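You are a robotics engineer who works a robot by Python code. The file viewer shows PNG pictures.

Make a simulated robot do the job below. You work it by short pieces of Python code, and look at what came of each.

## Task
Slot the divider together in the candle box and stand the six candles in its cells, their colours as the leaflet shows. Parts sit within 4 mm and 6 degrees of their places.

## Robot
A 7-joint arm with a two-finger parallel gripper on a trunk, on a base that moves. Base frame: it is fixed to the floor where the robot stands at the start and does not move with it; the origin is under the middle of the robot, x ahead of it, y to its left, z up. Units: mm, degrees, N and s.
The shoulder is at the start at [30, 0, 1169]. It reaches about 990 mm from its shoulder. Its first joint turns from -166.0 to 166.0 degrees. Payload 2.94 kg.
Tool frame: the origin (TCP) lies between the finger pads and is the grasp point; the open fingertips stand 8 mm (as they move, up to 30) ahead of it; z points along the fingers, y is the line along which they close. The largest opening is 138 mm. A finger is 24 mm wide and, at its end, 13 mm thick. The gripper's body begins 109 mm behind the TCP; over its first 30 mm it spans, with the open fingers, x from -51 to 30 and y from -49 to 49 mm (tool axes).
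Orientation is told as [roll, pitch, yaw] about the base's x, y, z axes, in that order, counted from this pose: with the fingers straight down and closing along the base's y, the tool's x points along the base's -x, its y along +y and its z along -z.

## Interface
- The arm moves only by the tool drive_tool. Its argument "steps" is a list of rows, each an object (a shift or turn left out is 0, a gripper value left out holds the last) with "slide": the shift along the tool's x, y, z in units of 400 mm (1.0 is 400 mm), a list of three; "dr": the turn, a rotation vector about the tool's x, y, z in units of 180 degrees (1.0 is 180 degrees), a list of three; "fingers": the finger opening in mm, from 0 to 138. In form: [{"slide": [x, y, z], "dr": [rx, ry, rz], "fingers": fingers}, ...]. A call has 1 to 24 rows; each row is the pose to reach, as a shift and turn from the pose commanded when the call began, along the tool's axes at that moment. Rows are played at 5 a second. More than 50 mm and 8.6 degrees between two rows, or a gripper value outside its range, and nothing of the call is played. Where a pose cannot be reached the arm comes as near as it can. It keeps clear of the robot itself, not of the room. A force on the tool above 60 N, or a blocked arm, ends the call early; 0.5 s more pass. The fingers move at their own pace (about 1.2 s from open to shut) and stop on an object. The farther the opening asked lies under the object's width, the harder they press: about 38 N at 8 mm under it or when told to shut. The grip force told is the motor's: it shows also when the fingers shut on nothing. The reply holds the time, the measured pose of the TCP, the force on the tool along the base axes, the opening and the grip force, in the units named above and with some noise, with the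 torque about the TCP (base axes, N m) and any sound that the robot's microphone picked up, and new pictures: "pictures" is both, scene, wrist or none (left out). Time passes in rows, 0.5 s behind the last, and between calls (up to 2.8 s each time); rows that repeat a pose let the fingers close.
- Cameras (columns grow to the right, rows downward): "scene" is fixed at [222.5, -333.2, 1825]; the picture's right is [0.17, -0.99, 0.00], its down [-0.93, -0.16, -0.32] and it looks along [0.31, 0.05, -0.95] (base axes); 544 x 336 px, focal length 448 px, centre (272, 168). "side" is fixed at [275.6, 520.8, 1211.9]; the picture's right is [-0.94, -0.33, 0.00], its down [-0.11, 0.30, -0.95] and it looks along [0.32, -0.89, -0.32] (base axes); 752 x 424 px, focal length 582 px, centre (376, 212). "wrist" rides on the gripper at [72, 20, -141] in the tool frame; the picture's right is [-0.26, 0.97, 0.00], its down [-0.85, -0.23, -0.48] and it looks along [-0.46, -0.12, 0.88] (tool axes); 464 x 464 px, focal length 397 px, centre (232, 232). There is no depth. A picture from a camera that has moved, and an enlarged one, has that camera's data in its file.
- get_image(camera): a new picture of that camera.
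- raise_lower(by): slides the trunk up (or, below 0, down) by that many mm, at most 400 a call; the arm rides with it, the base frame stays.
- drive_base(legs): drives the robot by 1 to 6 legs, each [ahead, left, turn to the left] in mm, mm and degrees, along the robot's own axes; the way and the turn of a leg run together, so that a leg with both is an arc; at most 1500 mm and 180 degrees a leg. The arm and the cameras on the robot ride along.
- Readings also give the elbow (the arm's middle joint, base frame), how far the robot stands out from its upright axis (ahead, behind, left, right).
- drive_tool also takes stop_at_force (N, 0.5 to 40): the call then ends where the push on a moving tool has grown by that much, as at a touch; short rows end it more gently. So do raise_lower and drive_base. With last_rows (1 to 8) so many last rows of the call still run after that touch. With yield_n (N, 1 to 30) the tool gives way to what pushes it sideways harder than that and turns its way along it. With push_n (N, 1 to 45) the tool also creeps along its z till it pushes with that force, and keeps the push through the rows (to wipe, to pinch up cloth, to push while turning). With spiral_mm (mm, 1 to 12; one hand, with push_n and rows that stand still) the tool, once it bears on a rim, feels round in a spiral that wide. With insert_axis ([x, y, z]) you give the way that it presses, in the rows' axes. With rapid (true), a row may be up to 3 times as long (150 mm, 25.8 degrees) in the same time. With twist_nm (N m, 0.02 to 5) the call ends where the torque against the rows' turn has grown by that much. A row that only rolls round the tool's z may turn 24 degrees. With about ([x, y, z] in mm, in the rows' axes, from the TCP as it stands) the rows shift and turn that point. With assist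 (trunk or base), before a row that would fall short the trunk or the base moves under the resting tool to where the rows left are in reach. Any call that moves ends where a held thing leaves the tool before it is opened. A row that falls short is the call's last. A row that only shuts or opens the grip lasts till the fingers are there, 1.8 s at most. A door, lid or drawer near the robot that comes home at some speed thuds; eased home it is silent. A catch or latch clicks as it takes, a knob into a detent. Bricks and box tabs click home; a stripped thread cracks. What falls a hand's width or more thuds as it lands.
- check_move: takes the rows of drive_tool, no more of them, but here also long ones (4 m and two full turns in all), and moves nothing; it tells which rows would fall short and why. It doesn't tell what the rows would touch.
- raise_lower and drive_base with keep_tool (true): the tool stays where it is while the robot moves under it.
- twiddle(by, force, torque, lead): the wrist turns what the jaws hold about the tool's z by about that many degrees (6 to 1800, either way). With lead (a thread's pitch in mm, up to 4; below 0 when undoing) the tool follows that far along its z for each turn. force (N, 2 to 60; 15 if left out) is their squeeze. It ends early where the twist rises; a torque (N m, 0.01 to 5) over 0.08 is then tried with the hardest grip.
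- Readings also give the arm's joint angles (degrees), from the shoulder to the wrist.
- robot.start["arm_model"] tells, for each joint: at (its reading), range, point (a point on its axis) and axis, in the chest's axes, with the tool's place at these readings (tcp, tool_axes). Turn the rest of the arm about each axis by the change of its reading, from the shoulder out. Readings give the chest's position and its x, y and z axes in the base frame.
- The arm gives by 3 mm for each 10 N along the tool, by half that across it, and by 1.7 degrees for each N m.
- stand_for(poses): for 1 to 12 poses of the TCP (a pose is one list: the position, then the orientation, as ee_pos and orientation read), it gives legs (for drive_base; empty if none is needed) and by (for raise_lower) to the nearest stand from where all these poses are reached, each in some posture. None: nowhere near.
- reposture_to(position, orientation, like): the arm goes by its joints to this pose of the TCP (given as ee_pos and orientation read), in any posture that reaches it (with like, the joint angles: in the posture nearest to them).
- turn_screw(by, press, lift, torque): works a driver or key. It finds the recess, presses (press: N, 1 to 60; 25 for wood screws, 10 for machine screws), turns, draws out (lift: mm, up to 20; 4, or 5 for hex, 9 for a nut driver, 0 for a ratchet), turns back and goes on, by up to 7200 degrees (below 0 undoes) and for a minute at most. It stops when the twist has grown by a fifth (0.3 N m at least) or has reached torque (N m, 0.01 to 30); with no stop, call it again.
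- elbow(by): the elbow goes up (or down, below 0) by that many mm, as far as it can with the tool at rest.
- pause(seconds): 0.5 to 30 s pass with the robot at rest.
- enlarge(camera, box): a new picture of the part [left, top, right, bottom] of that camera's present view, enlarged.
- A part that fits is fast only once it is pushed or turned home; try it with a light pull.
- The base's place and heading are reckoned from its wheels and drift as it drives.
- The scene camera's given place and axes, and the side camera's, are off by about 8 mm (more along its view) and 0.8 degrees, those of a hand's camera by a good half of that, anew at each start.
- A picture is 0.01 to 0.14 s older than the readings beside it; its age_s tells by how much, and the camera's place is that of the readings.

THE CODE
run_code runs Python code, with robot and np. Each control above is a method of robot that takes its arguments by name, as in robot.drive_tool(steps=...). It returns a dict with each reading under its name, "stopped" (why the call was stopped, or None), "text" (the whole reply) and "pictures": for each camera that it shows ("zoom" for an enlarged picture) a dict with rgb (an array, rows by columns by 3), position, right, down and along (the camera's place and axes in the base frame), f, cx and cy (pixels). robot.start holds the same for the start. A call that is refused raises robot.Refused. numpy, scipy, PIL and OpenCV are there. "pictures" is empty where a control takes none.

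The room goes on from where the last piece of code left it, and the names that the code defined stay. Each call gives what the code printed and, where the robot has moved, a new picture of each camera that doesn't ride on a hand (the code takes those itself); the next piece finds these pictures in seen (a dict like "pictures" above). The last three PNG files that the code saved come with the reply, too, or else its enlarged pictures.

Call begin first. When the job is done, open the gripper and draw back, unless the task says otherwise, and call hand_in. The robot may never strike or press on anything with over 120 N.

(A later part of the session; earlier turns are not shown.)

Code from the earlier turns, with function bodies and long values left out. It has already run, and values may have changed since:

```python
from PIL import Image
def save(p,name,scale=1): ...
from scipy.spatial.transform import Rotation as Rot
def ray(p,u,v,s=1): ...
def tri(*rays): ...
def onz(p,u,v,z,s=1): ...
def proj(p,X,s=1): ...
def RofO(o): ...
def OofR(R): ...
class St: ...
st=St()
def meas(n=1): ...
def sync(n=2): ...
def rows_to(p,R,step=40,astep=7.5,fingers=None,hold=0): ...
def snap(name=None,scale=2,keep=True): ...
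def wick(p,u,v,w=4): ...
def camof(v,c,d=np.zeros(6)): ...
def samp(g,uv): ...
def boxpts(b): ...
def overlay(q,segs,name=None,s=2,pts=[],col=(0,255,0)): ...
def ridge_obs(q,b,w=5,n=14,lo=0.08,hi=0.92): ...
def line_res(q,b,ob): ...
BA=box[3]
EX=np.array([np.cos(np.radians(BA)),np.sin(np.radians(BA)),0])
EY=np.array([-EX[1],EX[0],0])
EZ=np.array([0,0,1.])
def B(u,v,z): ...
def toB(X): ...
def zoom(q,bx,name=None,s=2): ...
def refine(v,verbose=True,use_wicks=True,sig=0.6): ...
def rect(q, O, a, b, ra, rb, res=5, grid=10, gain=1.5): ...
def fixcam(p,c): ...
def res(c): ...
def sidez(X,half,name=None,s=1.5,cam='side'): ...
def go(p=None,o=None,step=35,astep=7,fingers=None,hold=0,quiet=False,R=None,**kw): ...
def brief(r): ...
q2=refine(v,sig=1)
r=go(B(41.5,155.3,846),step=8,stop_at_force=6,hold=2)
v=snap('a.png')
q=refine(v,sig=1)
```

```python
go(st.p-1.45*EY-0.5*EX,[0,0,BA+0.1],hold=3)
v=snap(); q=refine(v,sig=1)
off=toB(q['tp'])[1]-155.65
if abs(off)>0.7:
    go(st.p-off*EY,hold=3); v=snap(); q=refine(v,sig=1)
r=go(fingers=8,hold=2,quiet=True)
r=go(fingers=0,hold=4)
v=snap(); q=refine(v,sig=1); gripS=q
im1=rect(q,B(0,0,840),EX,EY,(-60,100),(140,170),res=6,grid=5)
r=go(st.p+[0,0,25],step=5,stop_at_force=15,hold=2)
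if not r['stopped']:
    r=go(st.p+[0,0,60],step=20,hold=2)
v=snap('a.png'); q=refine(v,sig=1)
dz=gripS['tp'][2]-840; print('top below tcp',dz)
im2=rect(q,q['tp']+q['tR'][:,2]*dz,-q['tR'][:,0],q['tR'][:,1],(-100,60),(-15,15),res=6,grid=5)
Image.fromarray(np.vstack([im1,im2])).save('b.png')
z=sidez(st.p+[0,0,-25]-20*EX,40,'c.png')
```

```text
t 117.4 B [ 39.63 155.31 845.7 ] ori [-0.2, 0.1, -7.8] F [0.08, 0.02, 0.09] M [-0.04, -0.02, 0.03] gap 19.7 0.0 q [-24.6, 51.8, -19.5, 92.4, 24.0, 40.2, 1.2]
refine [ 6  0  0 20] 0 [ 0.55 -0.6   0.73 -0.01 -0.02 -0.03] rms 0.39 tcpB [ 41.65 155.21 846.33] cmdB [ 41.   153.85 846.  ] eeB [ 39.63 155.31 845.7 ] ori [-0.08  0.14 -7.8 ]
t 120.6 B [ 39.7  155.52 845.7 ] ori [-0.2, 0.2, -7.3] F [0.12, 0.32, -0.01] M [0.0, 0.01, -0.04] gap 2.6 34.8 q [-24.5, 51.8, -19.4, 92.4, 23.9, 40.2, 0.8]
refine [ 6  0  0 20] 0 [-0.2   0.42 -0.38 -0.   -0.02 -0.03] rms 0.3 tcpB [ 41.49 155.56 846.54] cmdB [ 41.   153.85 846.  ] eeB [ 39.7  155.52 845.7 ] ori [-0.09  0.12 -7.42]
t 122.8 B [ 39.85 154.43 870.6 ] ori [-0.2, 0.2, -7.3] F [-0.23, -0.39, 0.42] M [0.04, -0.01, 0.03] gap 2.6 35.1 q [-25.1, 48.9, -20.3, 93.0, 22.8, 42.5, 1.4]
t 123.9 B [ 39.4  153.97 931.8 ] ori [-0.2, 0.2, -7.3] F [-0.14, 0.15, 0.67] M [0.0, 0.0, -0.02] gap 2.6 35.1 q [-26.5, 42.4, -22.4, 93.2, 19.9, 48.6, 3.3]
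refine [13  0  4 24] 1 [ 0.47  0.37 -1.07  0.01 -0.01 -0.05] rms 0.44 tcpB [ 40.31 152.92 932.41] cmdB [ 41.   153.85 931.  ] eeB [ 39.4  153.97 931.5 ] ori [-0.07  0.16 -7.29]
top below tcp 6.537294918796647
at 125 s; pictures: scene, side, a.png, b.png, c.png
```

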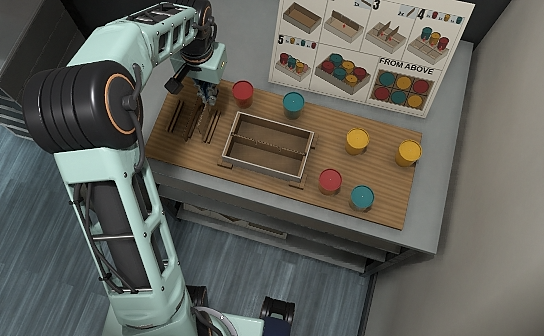

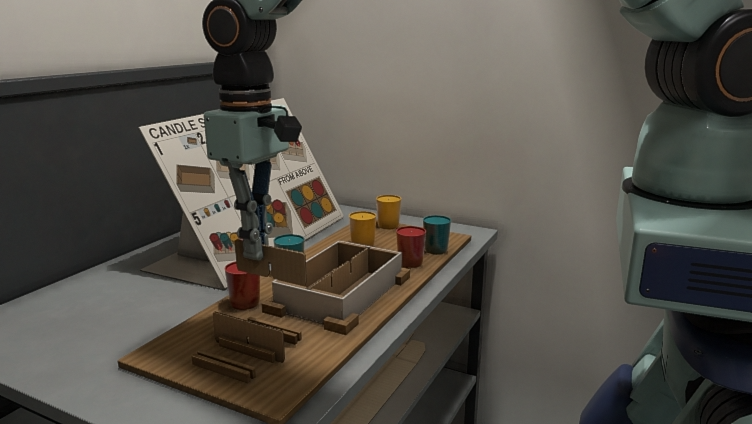

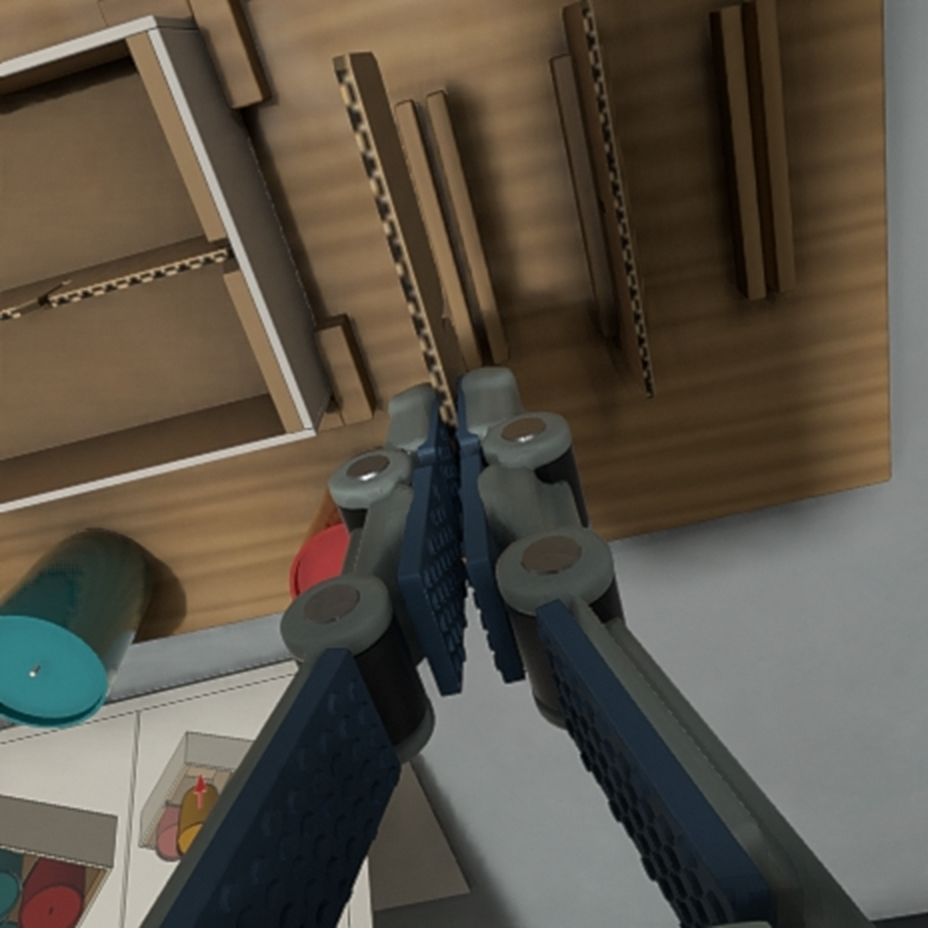

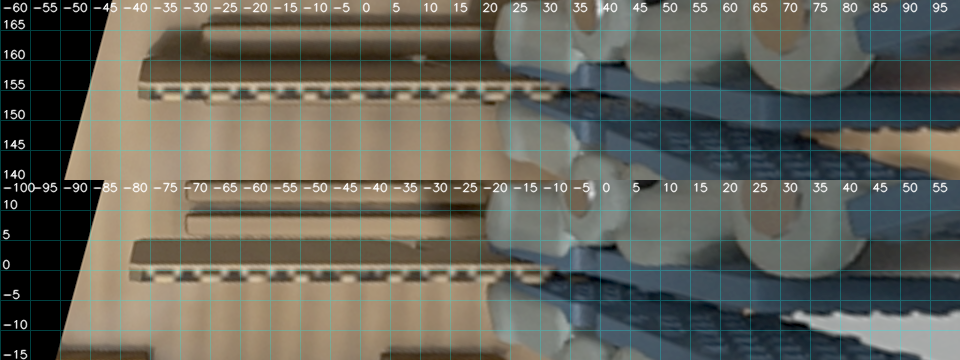

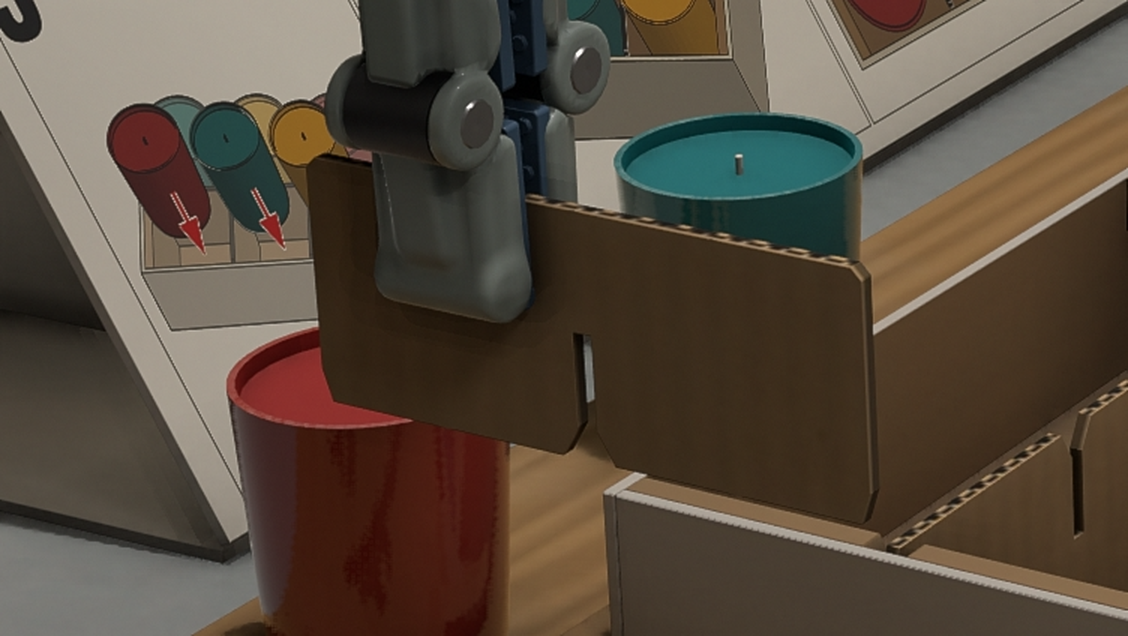

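```python
def servo(u,v_,z=None,yaw=None,tol=0.45,n=4,wicks=False):
    for i in range(n):
        v=snap(keep=False); q=refine(v,sig=1.2,use_wicks=wicks)
        e=np.array([u,v_,0])-toB(q['tp']); e[2]=0
        ey=0 if yaw is None else yaw-OofR(q['tR'])[2]
        if (np.abs(e[:2]).max()<tol and abs(ey)<0.35) or i==n-1: return q
        go(st.p+0.9*(e[0]*EX+e[1]*EY),R=Rot.from_euler('z',0.7*ey,degrees=True).as_matrix()@st.R,hold=2,quiet=True)
go(B(21.6,-28.5,931),[0,0,BA],step=25,hold=1)
go(B(21.6,-28.5,900),step=6,hold=2,stop_at_force=4)
q=servo(21.6,-28.5,yaw=BA); save(q,'a.png',2)
z=sidez(B(0,-29,850),40,'c.png')
Image.fromarray(rect(z,B(0,-29+1.6,0),-EX,EZ,(-70,70),(830,900),res=7)).save('b.png')
```

```text
t 126.7 B [ 20.33 -25.52 930.8 ] ori [-0.2, 0.2, -7.2] F [0.3, 0.1, -0.5] M [-0.01, 0.0, -0.01] gap 2.6 35.0 q [-8.9, 37.4, -23.2, 103.8, 20.3, 43.2, -17.8]
t 128.4 B [ 22.05 -26.3  899.5 ] ori [-0.2, 0.2, -7.3] F [-0.04, -0.24, -0.05] M [0.02, -0.03, 0.0] gap 2.6 34.4 q [-7.4, 40.8, -21.4, 103.9, 21.8, 39.6, -19.0]
refine [13 24 10  0] 0 [ 1.38 -1.41 -0.66 -0.   -0.    0.01] rms 0.3 tcpB [ 22.44 -27.36 899.42] cmdB [ 21.6 -28.5 900. ] eeB [ 22.02 -26.1  899.6 ] ori [-0.17  0.18 -7.3 ]
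refine [14 24 10  0] 0 [ 0.14  0.07  0.79  0.01 -0.01 -0.05] rms 0.32 tcpB [ 21.82 -28.55 899.47] cmdB [ 20.85 -29.52 900.  ] eeB [ 20.02 -29.29 898.8 ] ori [-0.19  0.19 -7.76]
at 130 s; pictures: scene, side, a.png, c.png, b.png
```

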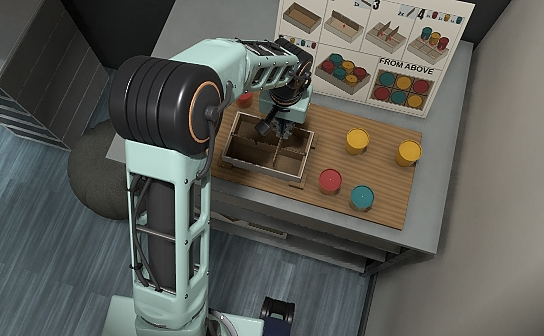

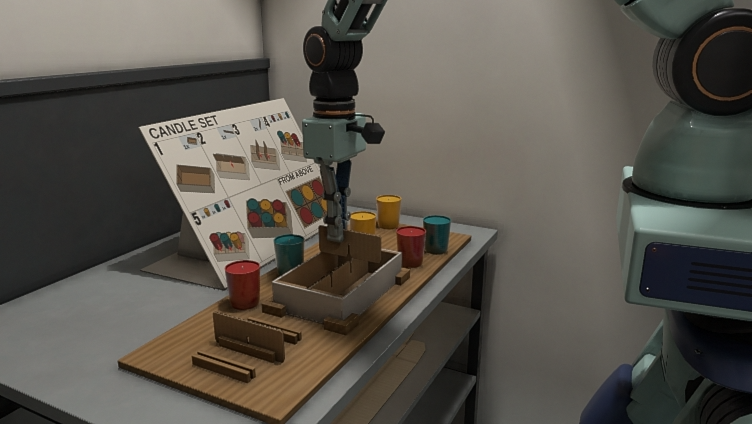

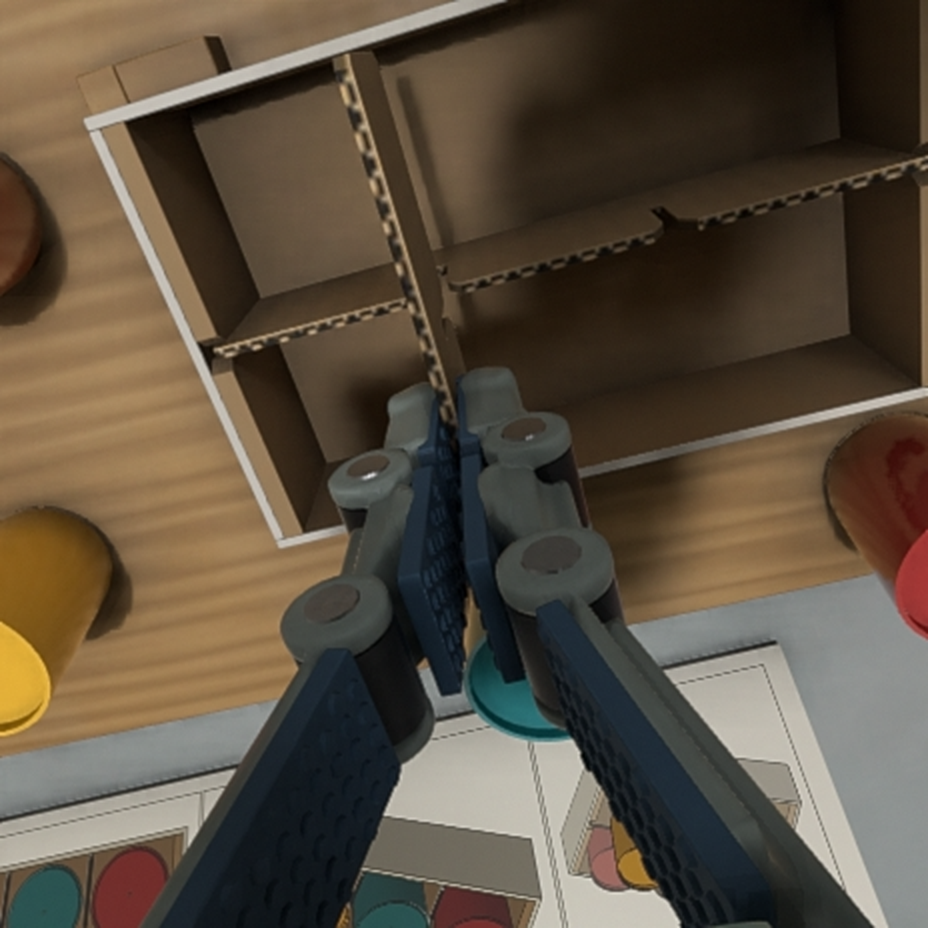

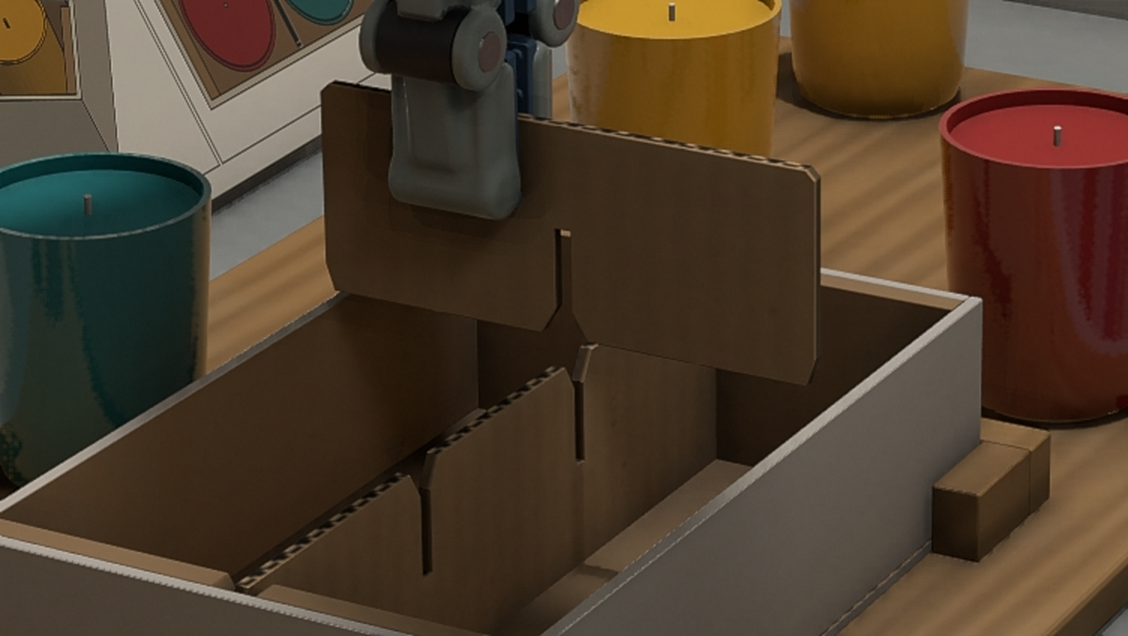

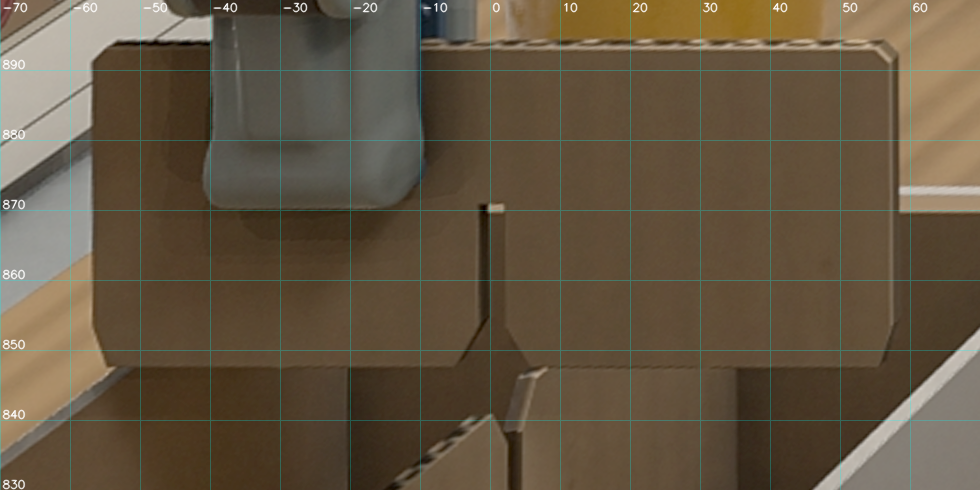

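```python
r=go(st.p-[0,0,18],step=2,hold=2,stop_at_force=5)
v=snap(keep=False); q=refine(v,sig=1.2,use_wicks=False)
z=sidez(B(0,-29,850),40,'a.png')
if not r['stopped']:
    r=go(st.p-[0,0,20],step=2,hold=2,stop_at_force=6)
    v=snap('b.png',keep=False); q=refine(v,sig=1.2,use_wicks=False)
    z=sidez(B(0,-29,850),40,'c.png')
```

```text
t 132.7 B [ 20.16 -29.58 880.1 ] ori [-0.1, 0.3, -7.9] F [0.04, 0.17, -0.43] M [0.04, -0.05, -0.03] gap 2.6 34.4 q [-6.4, 42.7, -20.5, 104.1, 22.7, 37.6, -19.5]
refine [11 24  5  0] 0 [ 0.66  0.3  -0.49 -0.   -0.01 -0.04] rms 0.41 tcpB [ 21.49 -30.24 881.47] cmdB [ 20.85 -29.52 882.  ] eeB [ 20.16 -29.58 880.3 ] ori [-0.06  0.15 -7.75]
t 135.9 B [ 20.04 -29.39 863.3 ] ori [-0.1, 0.3, -7.9] F [-0.38, 0.18, -0.03] M [0.02, 0.02, 0.0] gap 2.6 35.1 q [-5.6, 44.8, -19.3, 103.8, 23.5, 35.5, -20.1]
refine [ 7 24  0  0] 0 [ 0.78 -0.45  0.8  -0.   -0.01 -0.01] rms 0.27 tcpB [ 21.33 -29.36 863.02] cmdB [ 20.85 -29.52 862.  ] eeB [ 20.14 -29.38 863.5 ] ori [-0.11  0.2  -7.78]
at 137 s; pictures: scene, side, a.png, b.png, c.png
```

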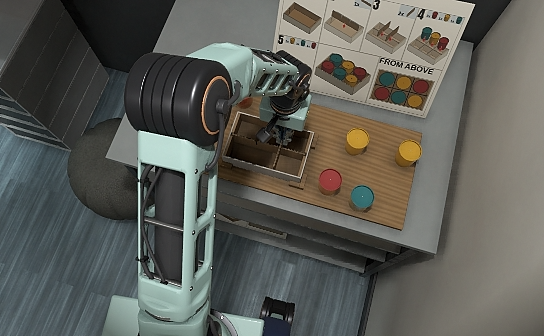

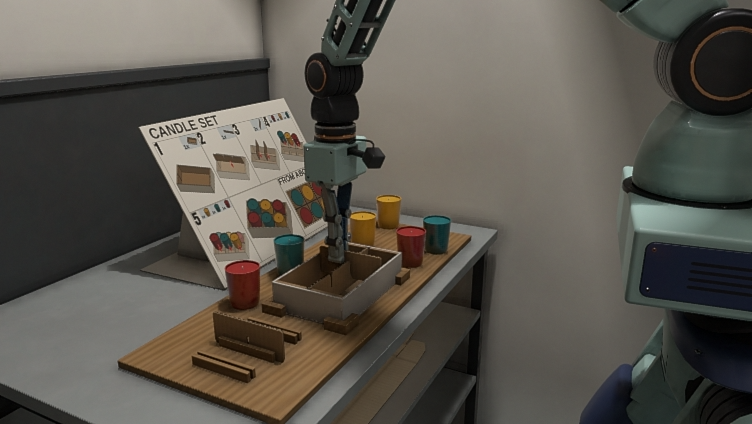

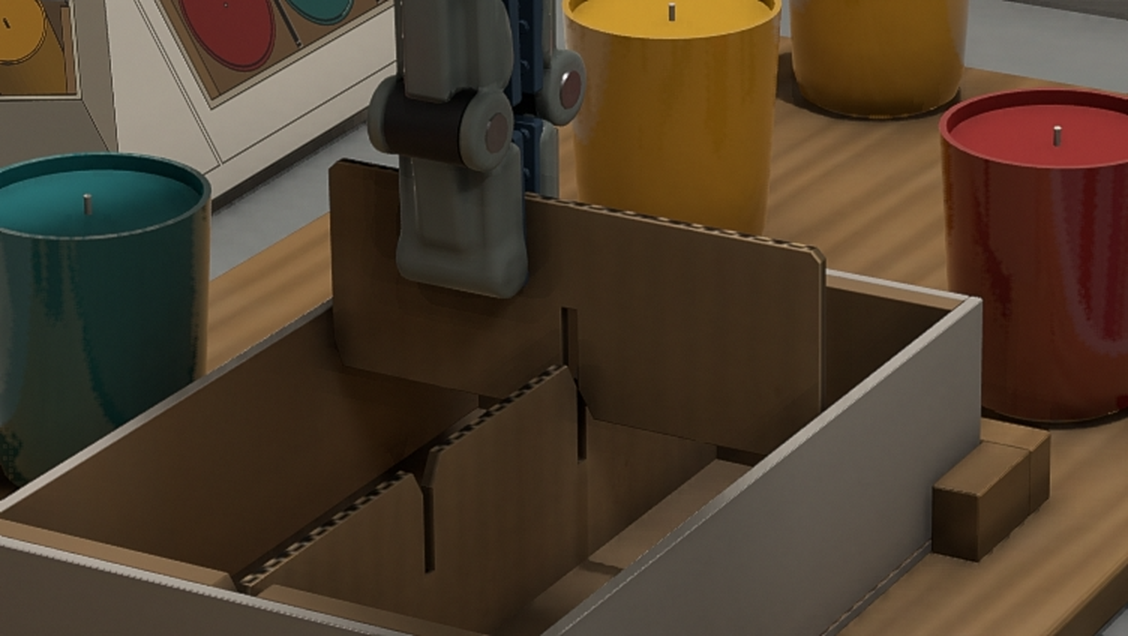

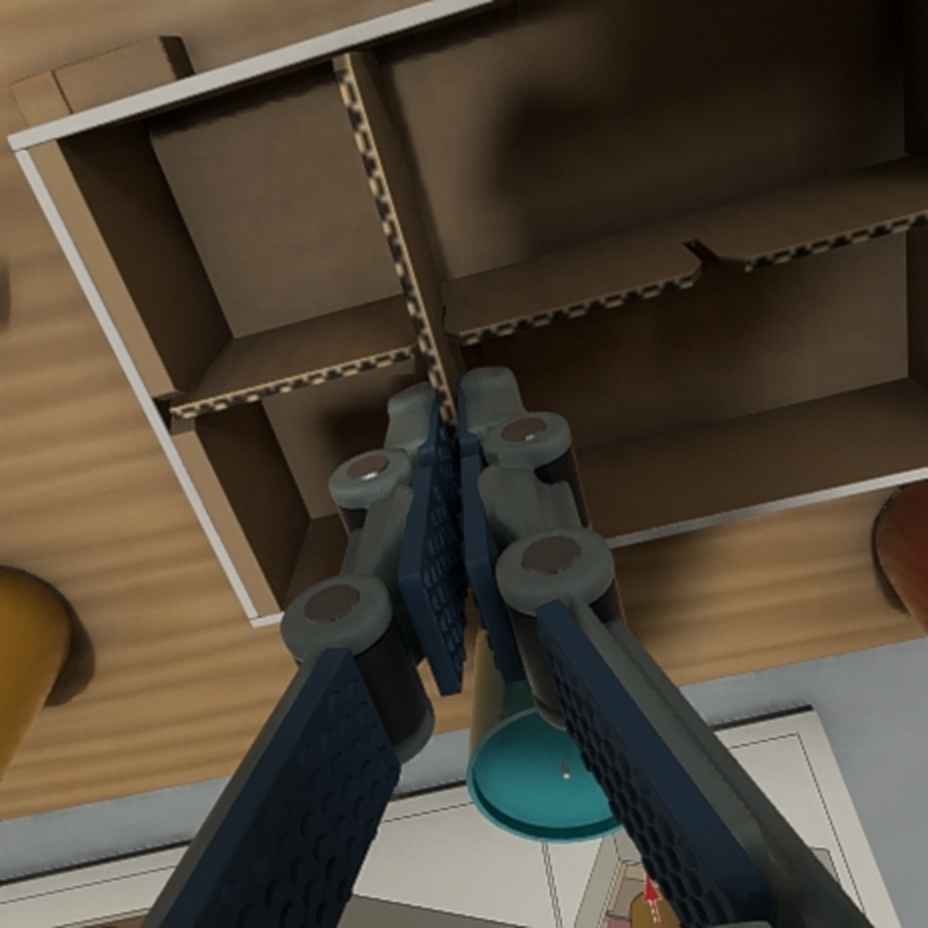

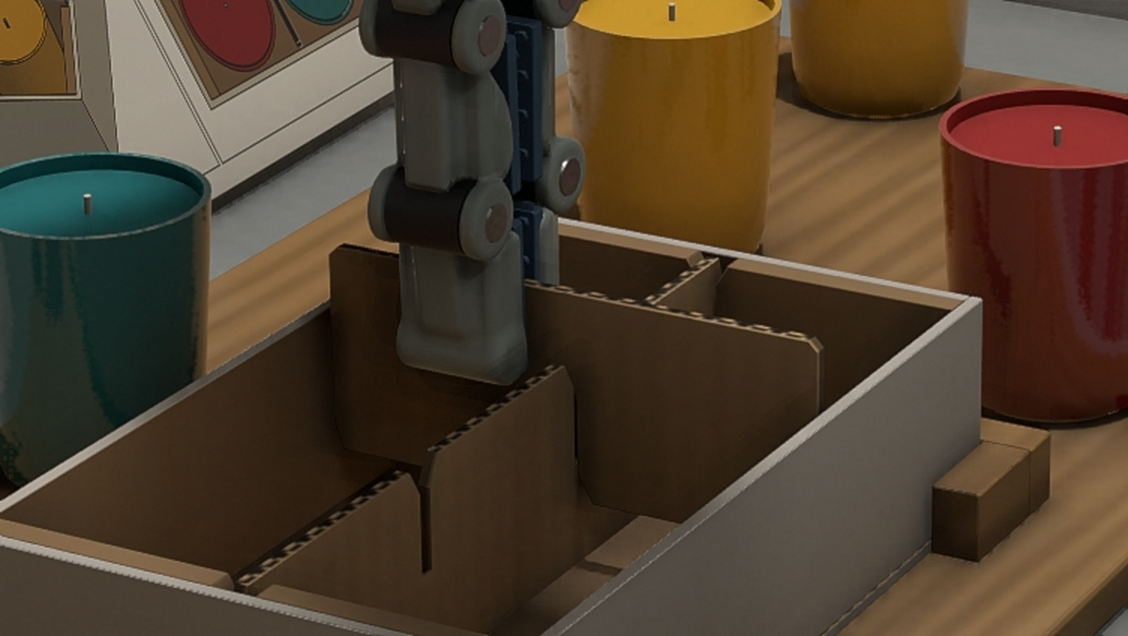

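```python
r=go(st.p-[0,0,16],step=1,hold=2,stop_at_force=5)
v=snap('b.png',keep=False); q=refine(v,sig=1.2,use_wicks=False); brief(st.last)
z=sidez(B(0,-29,840),40,'c.png')
```

```text
t 140.4 B [ 18.97 -28.22 848.4 ] ori [-0.1, 0.3, -7.9] F [0.1, -0.2, -0.3] M [0.03, 0.0, -0.03] gap 2.6 34.9 q [-5.7, 46.7, -19.5, 103.6, 25.3, 34.3, -21.5]
   >> stopped in row 17: the force on the tool changed by as much as was asked; the commanded pose now lies on the row's line, as far along as the tool got
refine [ 7 22  0  0] 0 [ 1.03  0.61  0.16  0.   -0.01 -0.02] rms 0.28 tcpB [ 21.39 -29.41 848.36] cmdB [ 20.85 -29.52 848.4 ] eeB [ 18.97 -28.22 848.4 ] ori [-0.15  0.08 -7.74]
t 140.4 B [ 18.97 -28.22 848.4 ] ori [-0.1, 0.3, -7.9] F [0.1, -0.2, -0.3] M [0.03, 0.0, -0.03] gap 2.6 34.9 q [-5.7, 46.7, -19.5, 103.6, 25.3, 34.3, -21.5]
   >> stopped in row 17: the force on the tool changed by as much as was asked; the commanded pose now lies on the row's line, as far along as the tool got
at 141 s; pictures: scene, side, b.png, c.png
```

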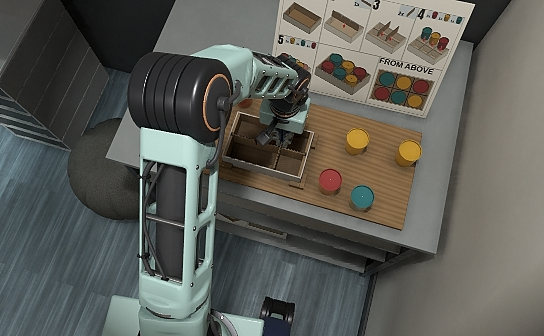

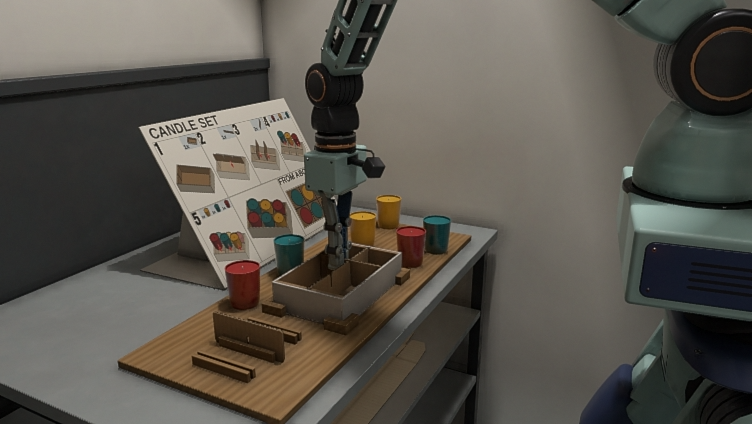

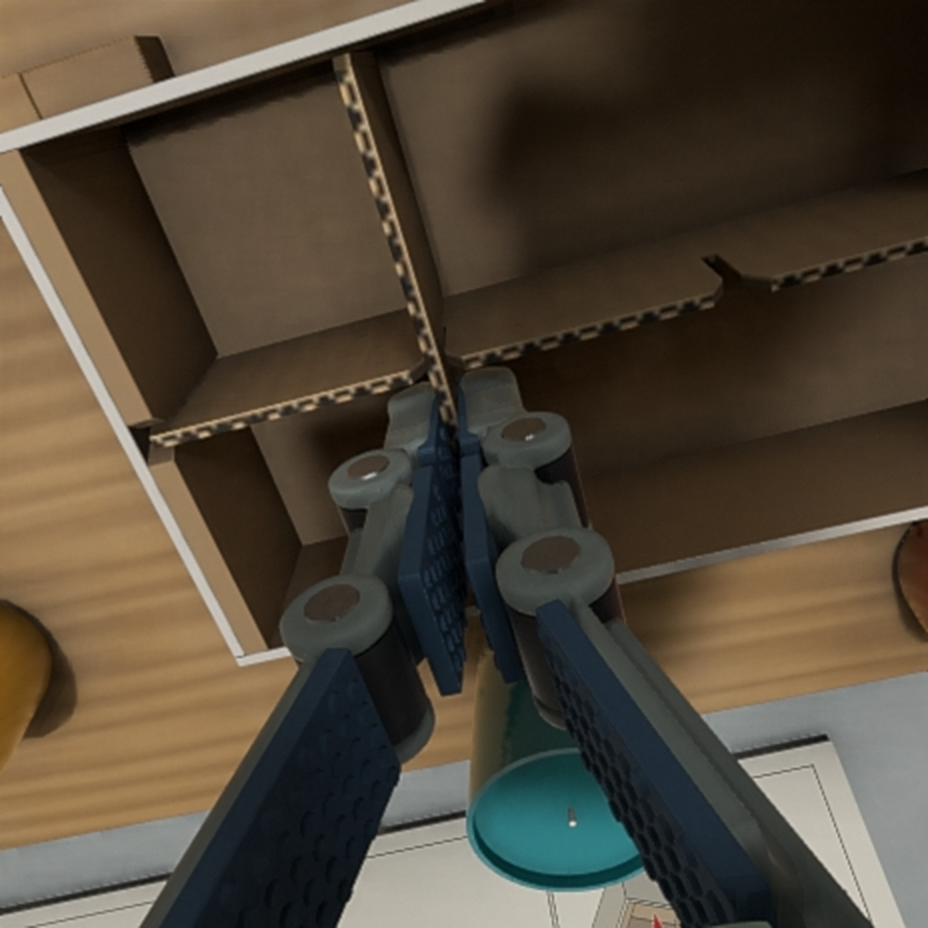

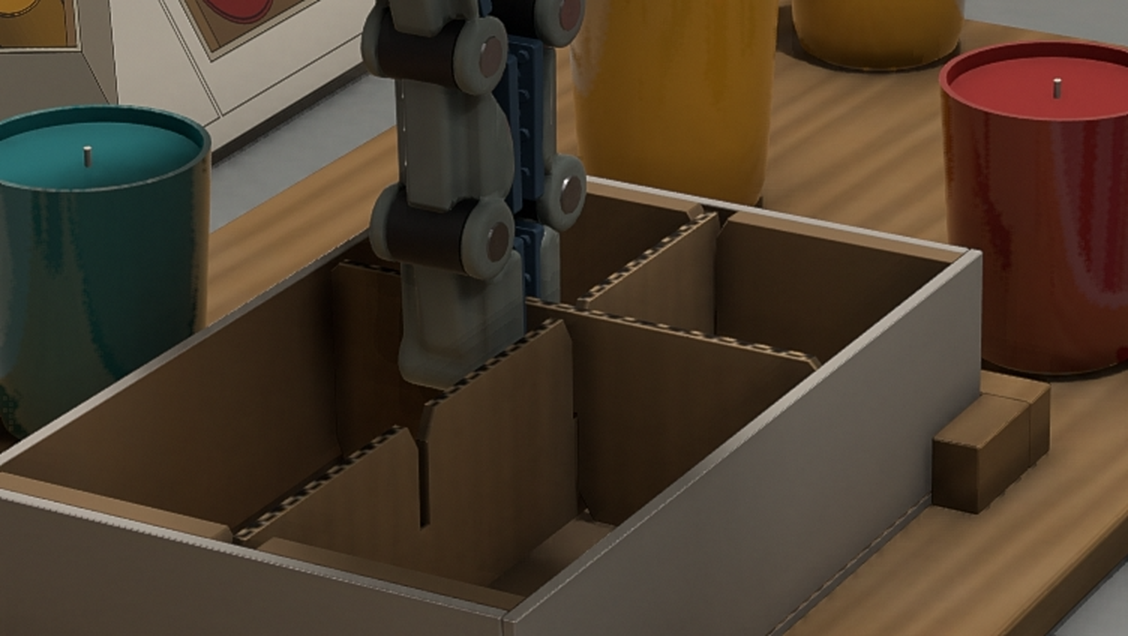

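```python
go(fingers=16,hold=3,quiet=True)
go(st.p+[0,0,40],step=6,stop_at_force=6)
go(B(-20,30,925),[0,0,BA],fingers=70,hold=2)
v=snap('a.png'); q=refine(v,sig=1.2,use_wicks=False)
im0=rect(q,B(0,0,842.3),-EY,EX,(-105,105),(-25,25),res=6,grid=5)
go(B(41.5,205.3,915),[0,0,BA],fingers=20,hold=2)
r=go(B(41.2,204.6,846),step=8,stop_at_force=6,hold=2)
v=snap(); q=refine(v,sig=1)
im1=rect(q,B(0,0,840),EX,EY,(-80,130),(190,220),res=6,grid=5)
Image.fromarray(np.vstack([im0,im1])).save('b.png'); save(v,'c.png',2)
```

```text
t 144.1 B [ 20.23 -28.56 888.3 ] ori [-0.1, 0.3, -7.9] F [0.9, 0.6, -0.6] M [0.02, 0.02, -0.04] gap 15.9 0.1 q [-7.2, 42.1, -21.5, 104.1, 23.1, 38.4, -19.7]
t 145.3 B [-19.69  31.8  926.  ] ori [-0.1, 0.3, -7.9] F [0.09, 0.14, 0.36] M [0.01, -0.02, -0.05] gap 70.1 0.0 q [-17.2, 33.5, -23.4, 112.1, 20.5, 38.5, -11.2]
refine [11 22 20 14] 0 [ 0.03 -0.69 -0.61 -0.   -0.   -0.  ] rms 0.18 tcpB [-18.72  30.8  925.65] cmdB [-20.  30. 925.] eeB [-19.69  31.8  925.9 ] ori [ 0.01  0.15 -7.76]
t 147.5 B [ 42.19 205.79 917.1 ] ori [0.0, 0.4, -7.2] F [0.74, 0.59, -0.19] M [-0.02, 0.01, 0.0] gap 19.5 0.0 q [-30.9, 47.0, -22.5, 87.9, 21.4, 49.8, 8.1]
t 150.8 B [ 39.3  205.51 845.4 ] ori [0.1, 0.4, -7.2] F [0.08, -0.09, 0.04] M [-0.01, -0.02, 0.0] gap 19.5 0.1 q [-28.8, 53.8, -19.4, 88.1, 23.5, 42.4, 6.6]
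refine [0 0 0 0] 1 [-0.61  0.26 -1.28  0.01  0.   -0.  ] rms 0.51 tcpB [ 41.51 203.91 844.91] cmdB [ 41.2 204.6 846. ] eeB [ 39.39 205.62 845.8 ] ori [ 0.08  0.21 -7.33]
at 151 s; pictures: scene, side, a.png, b.png, c.png
```

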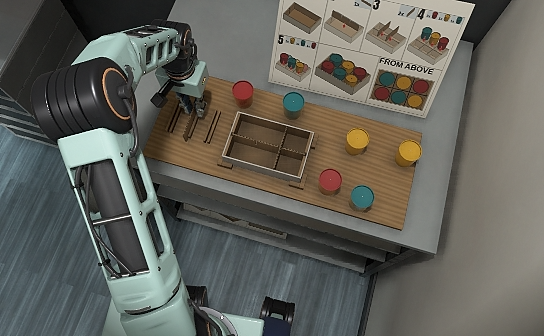

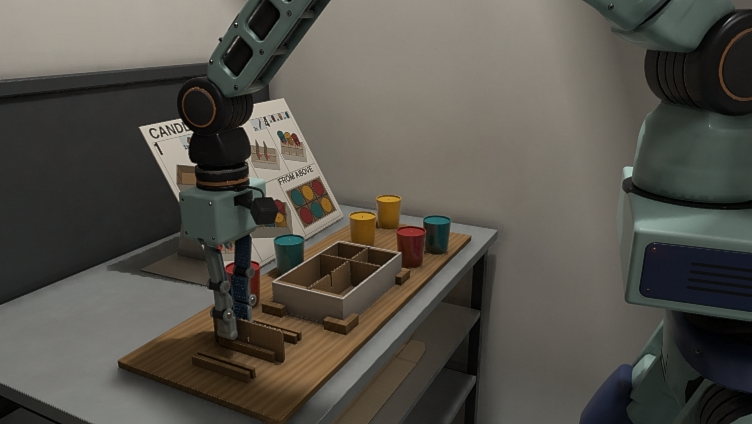

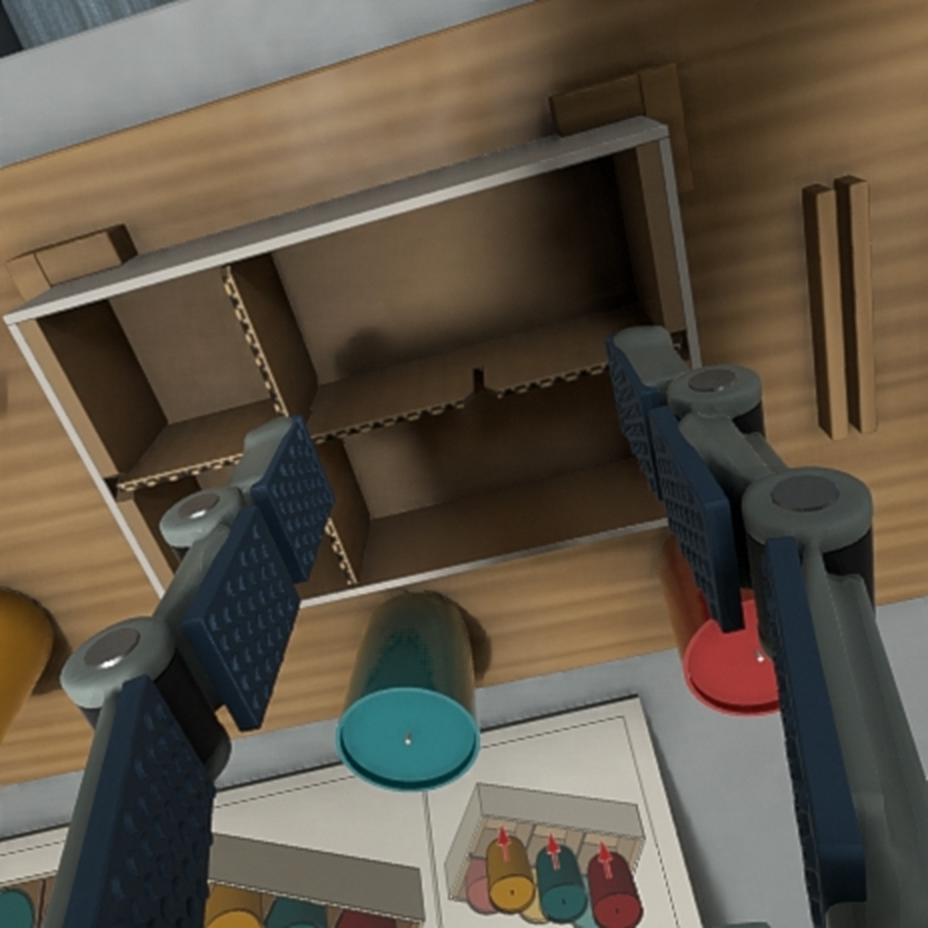

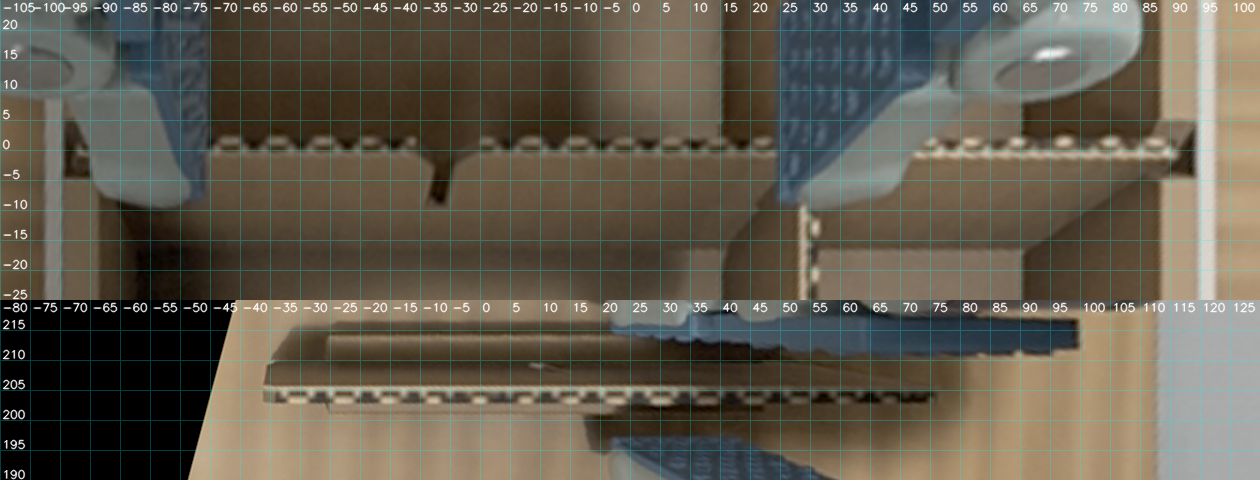

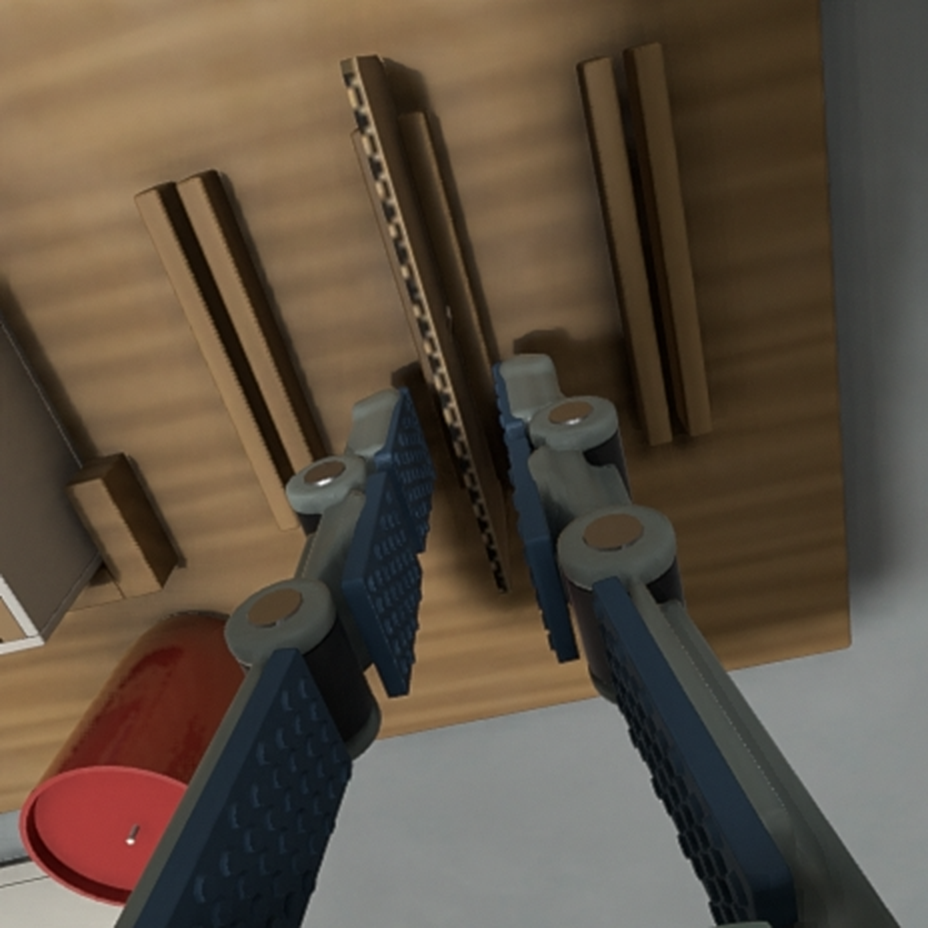

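```python
go(st.p+0.8*EY,hold=2,quiet=True)
r=go(fingers=8,hold=2,quiet=True)
r=go(fingers=0,hold=4)
v=snap(); q=refine(v,sig=1); gripS=q
r=go(st.p+[0,0,25],step=5,stop_at_force=15,hold=2)
if not r['stopped']:
    r=go(st.p+[0,0,60],step=20,hold=1)
    go(B(21.3,30.3,931),[0,0,BA],step=25,hold=1)
    go(B(21.3,30.3,901),step=6,hold=2,stop_at_force=4)
    q=servo(21.7,30.8,yaw=BA); save(q,'a.png',2)
    dz=gripS['tp'][2]-840; print('top below tcp',dz)
    im2=rect(q,q['tp']+q['tR'][:,2]*dz,-q['tR'][:,0],q['tR'][:,1],(-100,40),(-15,15),res=7,grid=5)
    z=sidez(B(0,30,850),40,'c.png')
    Image.fromarray(np.vstack([im2,rect(z,B(0,30.3+1.6,0),-EX,EZ,(-70,70),(830,900),res=7)])).save('b.png')
```

```text
t 154.7 B [ 40.65 207.5  845.6 ] ori [0.1, 0.2, -7.6] F [-0.18, -0.03, -0.02] M [0.0, 0.02, -0.01] gap 2.8 34.7 q [-29.0, 53.8, -19.4, 88.0, 23.6, 42.5, 7.0]
refine [0 0 0 0] 1 [ 0.03 -0.17  0.22 -0.   -0.   -0.  ] rms 0.1 tcpB [ 40.3  206.18 846.03] cmdB [ 41.2 205.4 846. ] eeB [ 40.65 207.5  845.6 ] ori [-0.01  0.27 -7.64]
t 156.9 B [ 41.88 207.36 870.5 ] ori [0.1, 0.2, -7.6] F [-0.04, -0.45, -0.34] M [0.01, 0.0, 0.0] gap 2.8 34.5 q [-29.4, 51.2, -20.2, 88.4, 22.6, 44.7, 7.5]
t 158.0 B [ 40.13 205.32 928.9 ] ori [0.1, 0.3, -7.6] F [0.3, 0.0, 0.2] M [0.01, 0.04, -0.01] gap 2.8 34.6 q [-30.5, 45.3, -21.9, 88.3, 20.2, 50.6, 9.2]
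t 160.3 B [ 21.23  29.08 929.7 ] ori [0.1, 0.2, -7.6] F [0.2, 0.4, -0.9] M [-0.01, 0.0, 0.0] gap 2.8 34.2 q [-15.2, 37.6, -23.1, 103.2, 20.4, 43.5, -11.0]
t 162.0 B [ 21.44  29.81 902.5 ] ori [0.0, 0.1, -7.7] F [0.34, -0.07, -0.1] M [-0.01, 0.02, 0.01] gap 2.8 34.6 q [-14.0, 40.8, -21.4, 103.5, 21.8, 40.1, -11.9]
refine [14 10 14 22] 0 [ 0.28 -0.65 -0.75  0.02 -0.01  0.02] rms 0.25 tcpB [ 22.21  30.21 901.62] cmdB [ 21.3  30.3 901. ] eeB [ 21.52  29.92 902.7 ] ori [-0.08  0.17 -7.65]
refine [14 10 15 23] 0 [ 0.38 -0.23  0.78 -0.01 -0.    0.04] rms 0.28 tcpB [ 22.03  30.86 901.8 ] cmdB [ 20.84  30.84 901.  ] eeB [ 19.92  32.13 902.8 ] ori [ 0.08  0.23 -7.65]
top below tcp 6.030383859882363
at 164 s; pictures: scene, side, a.png, c.png, b.png
```

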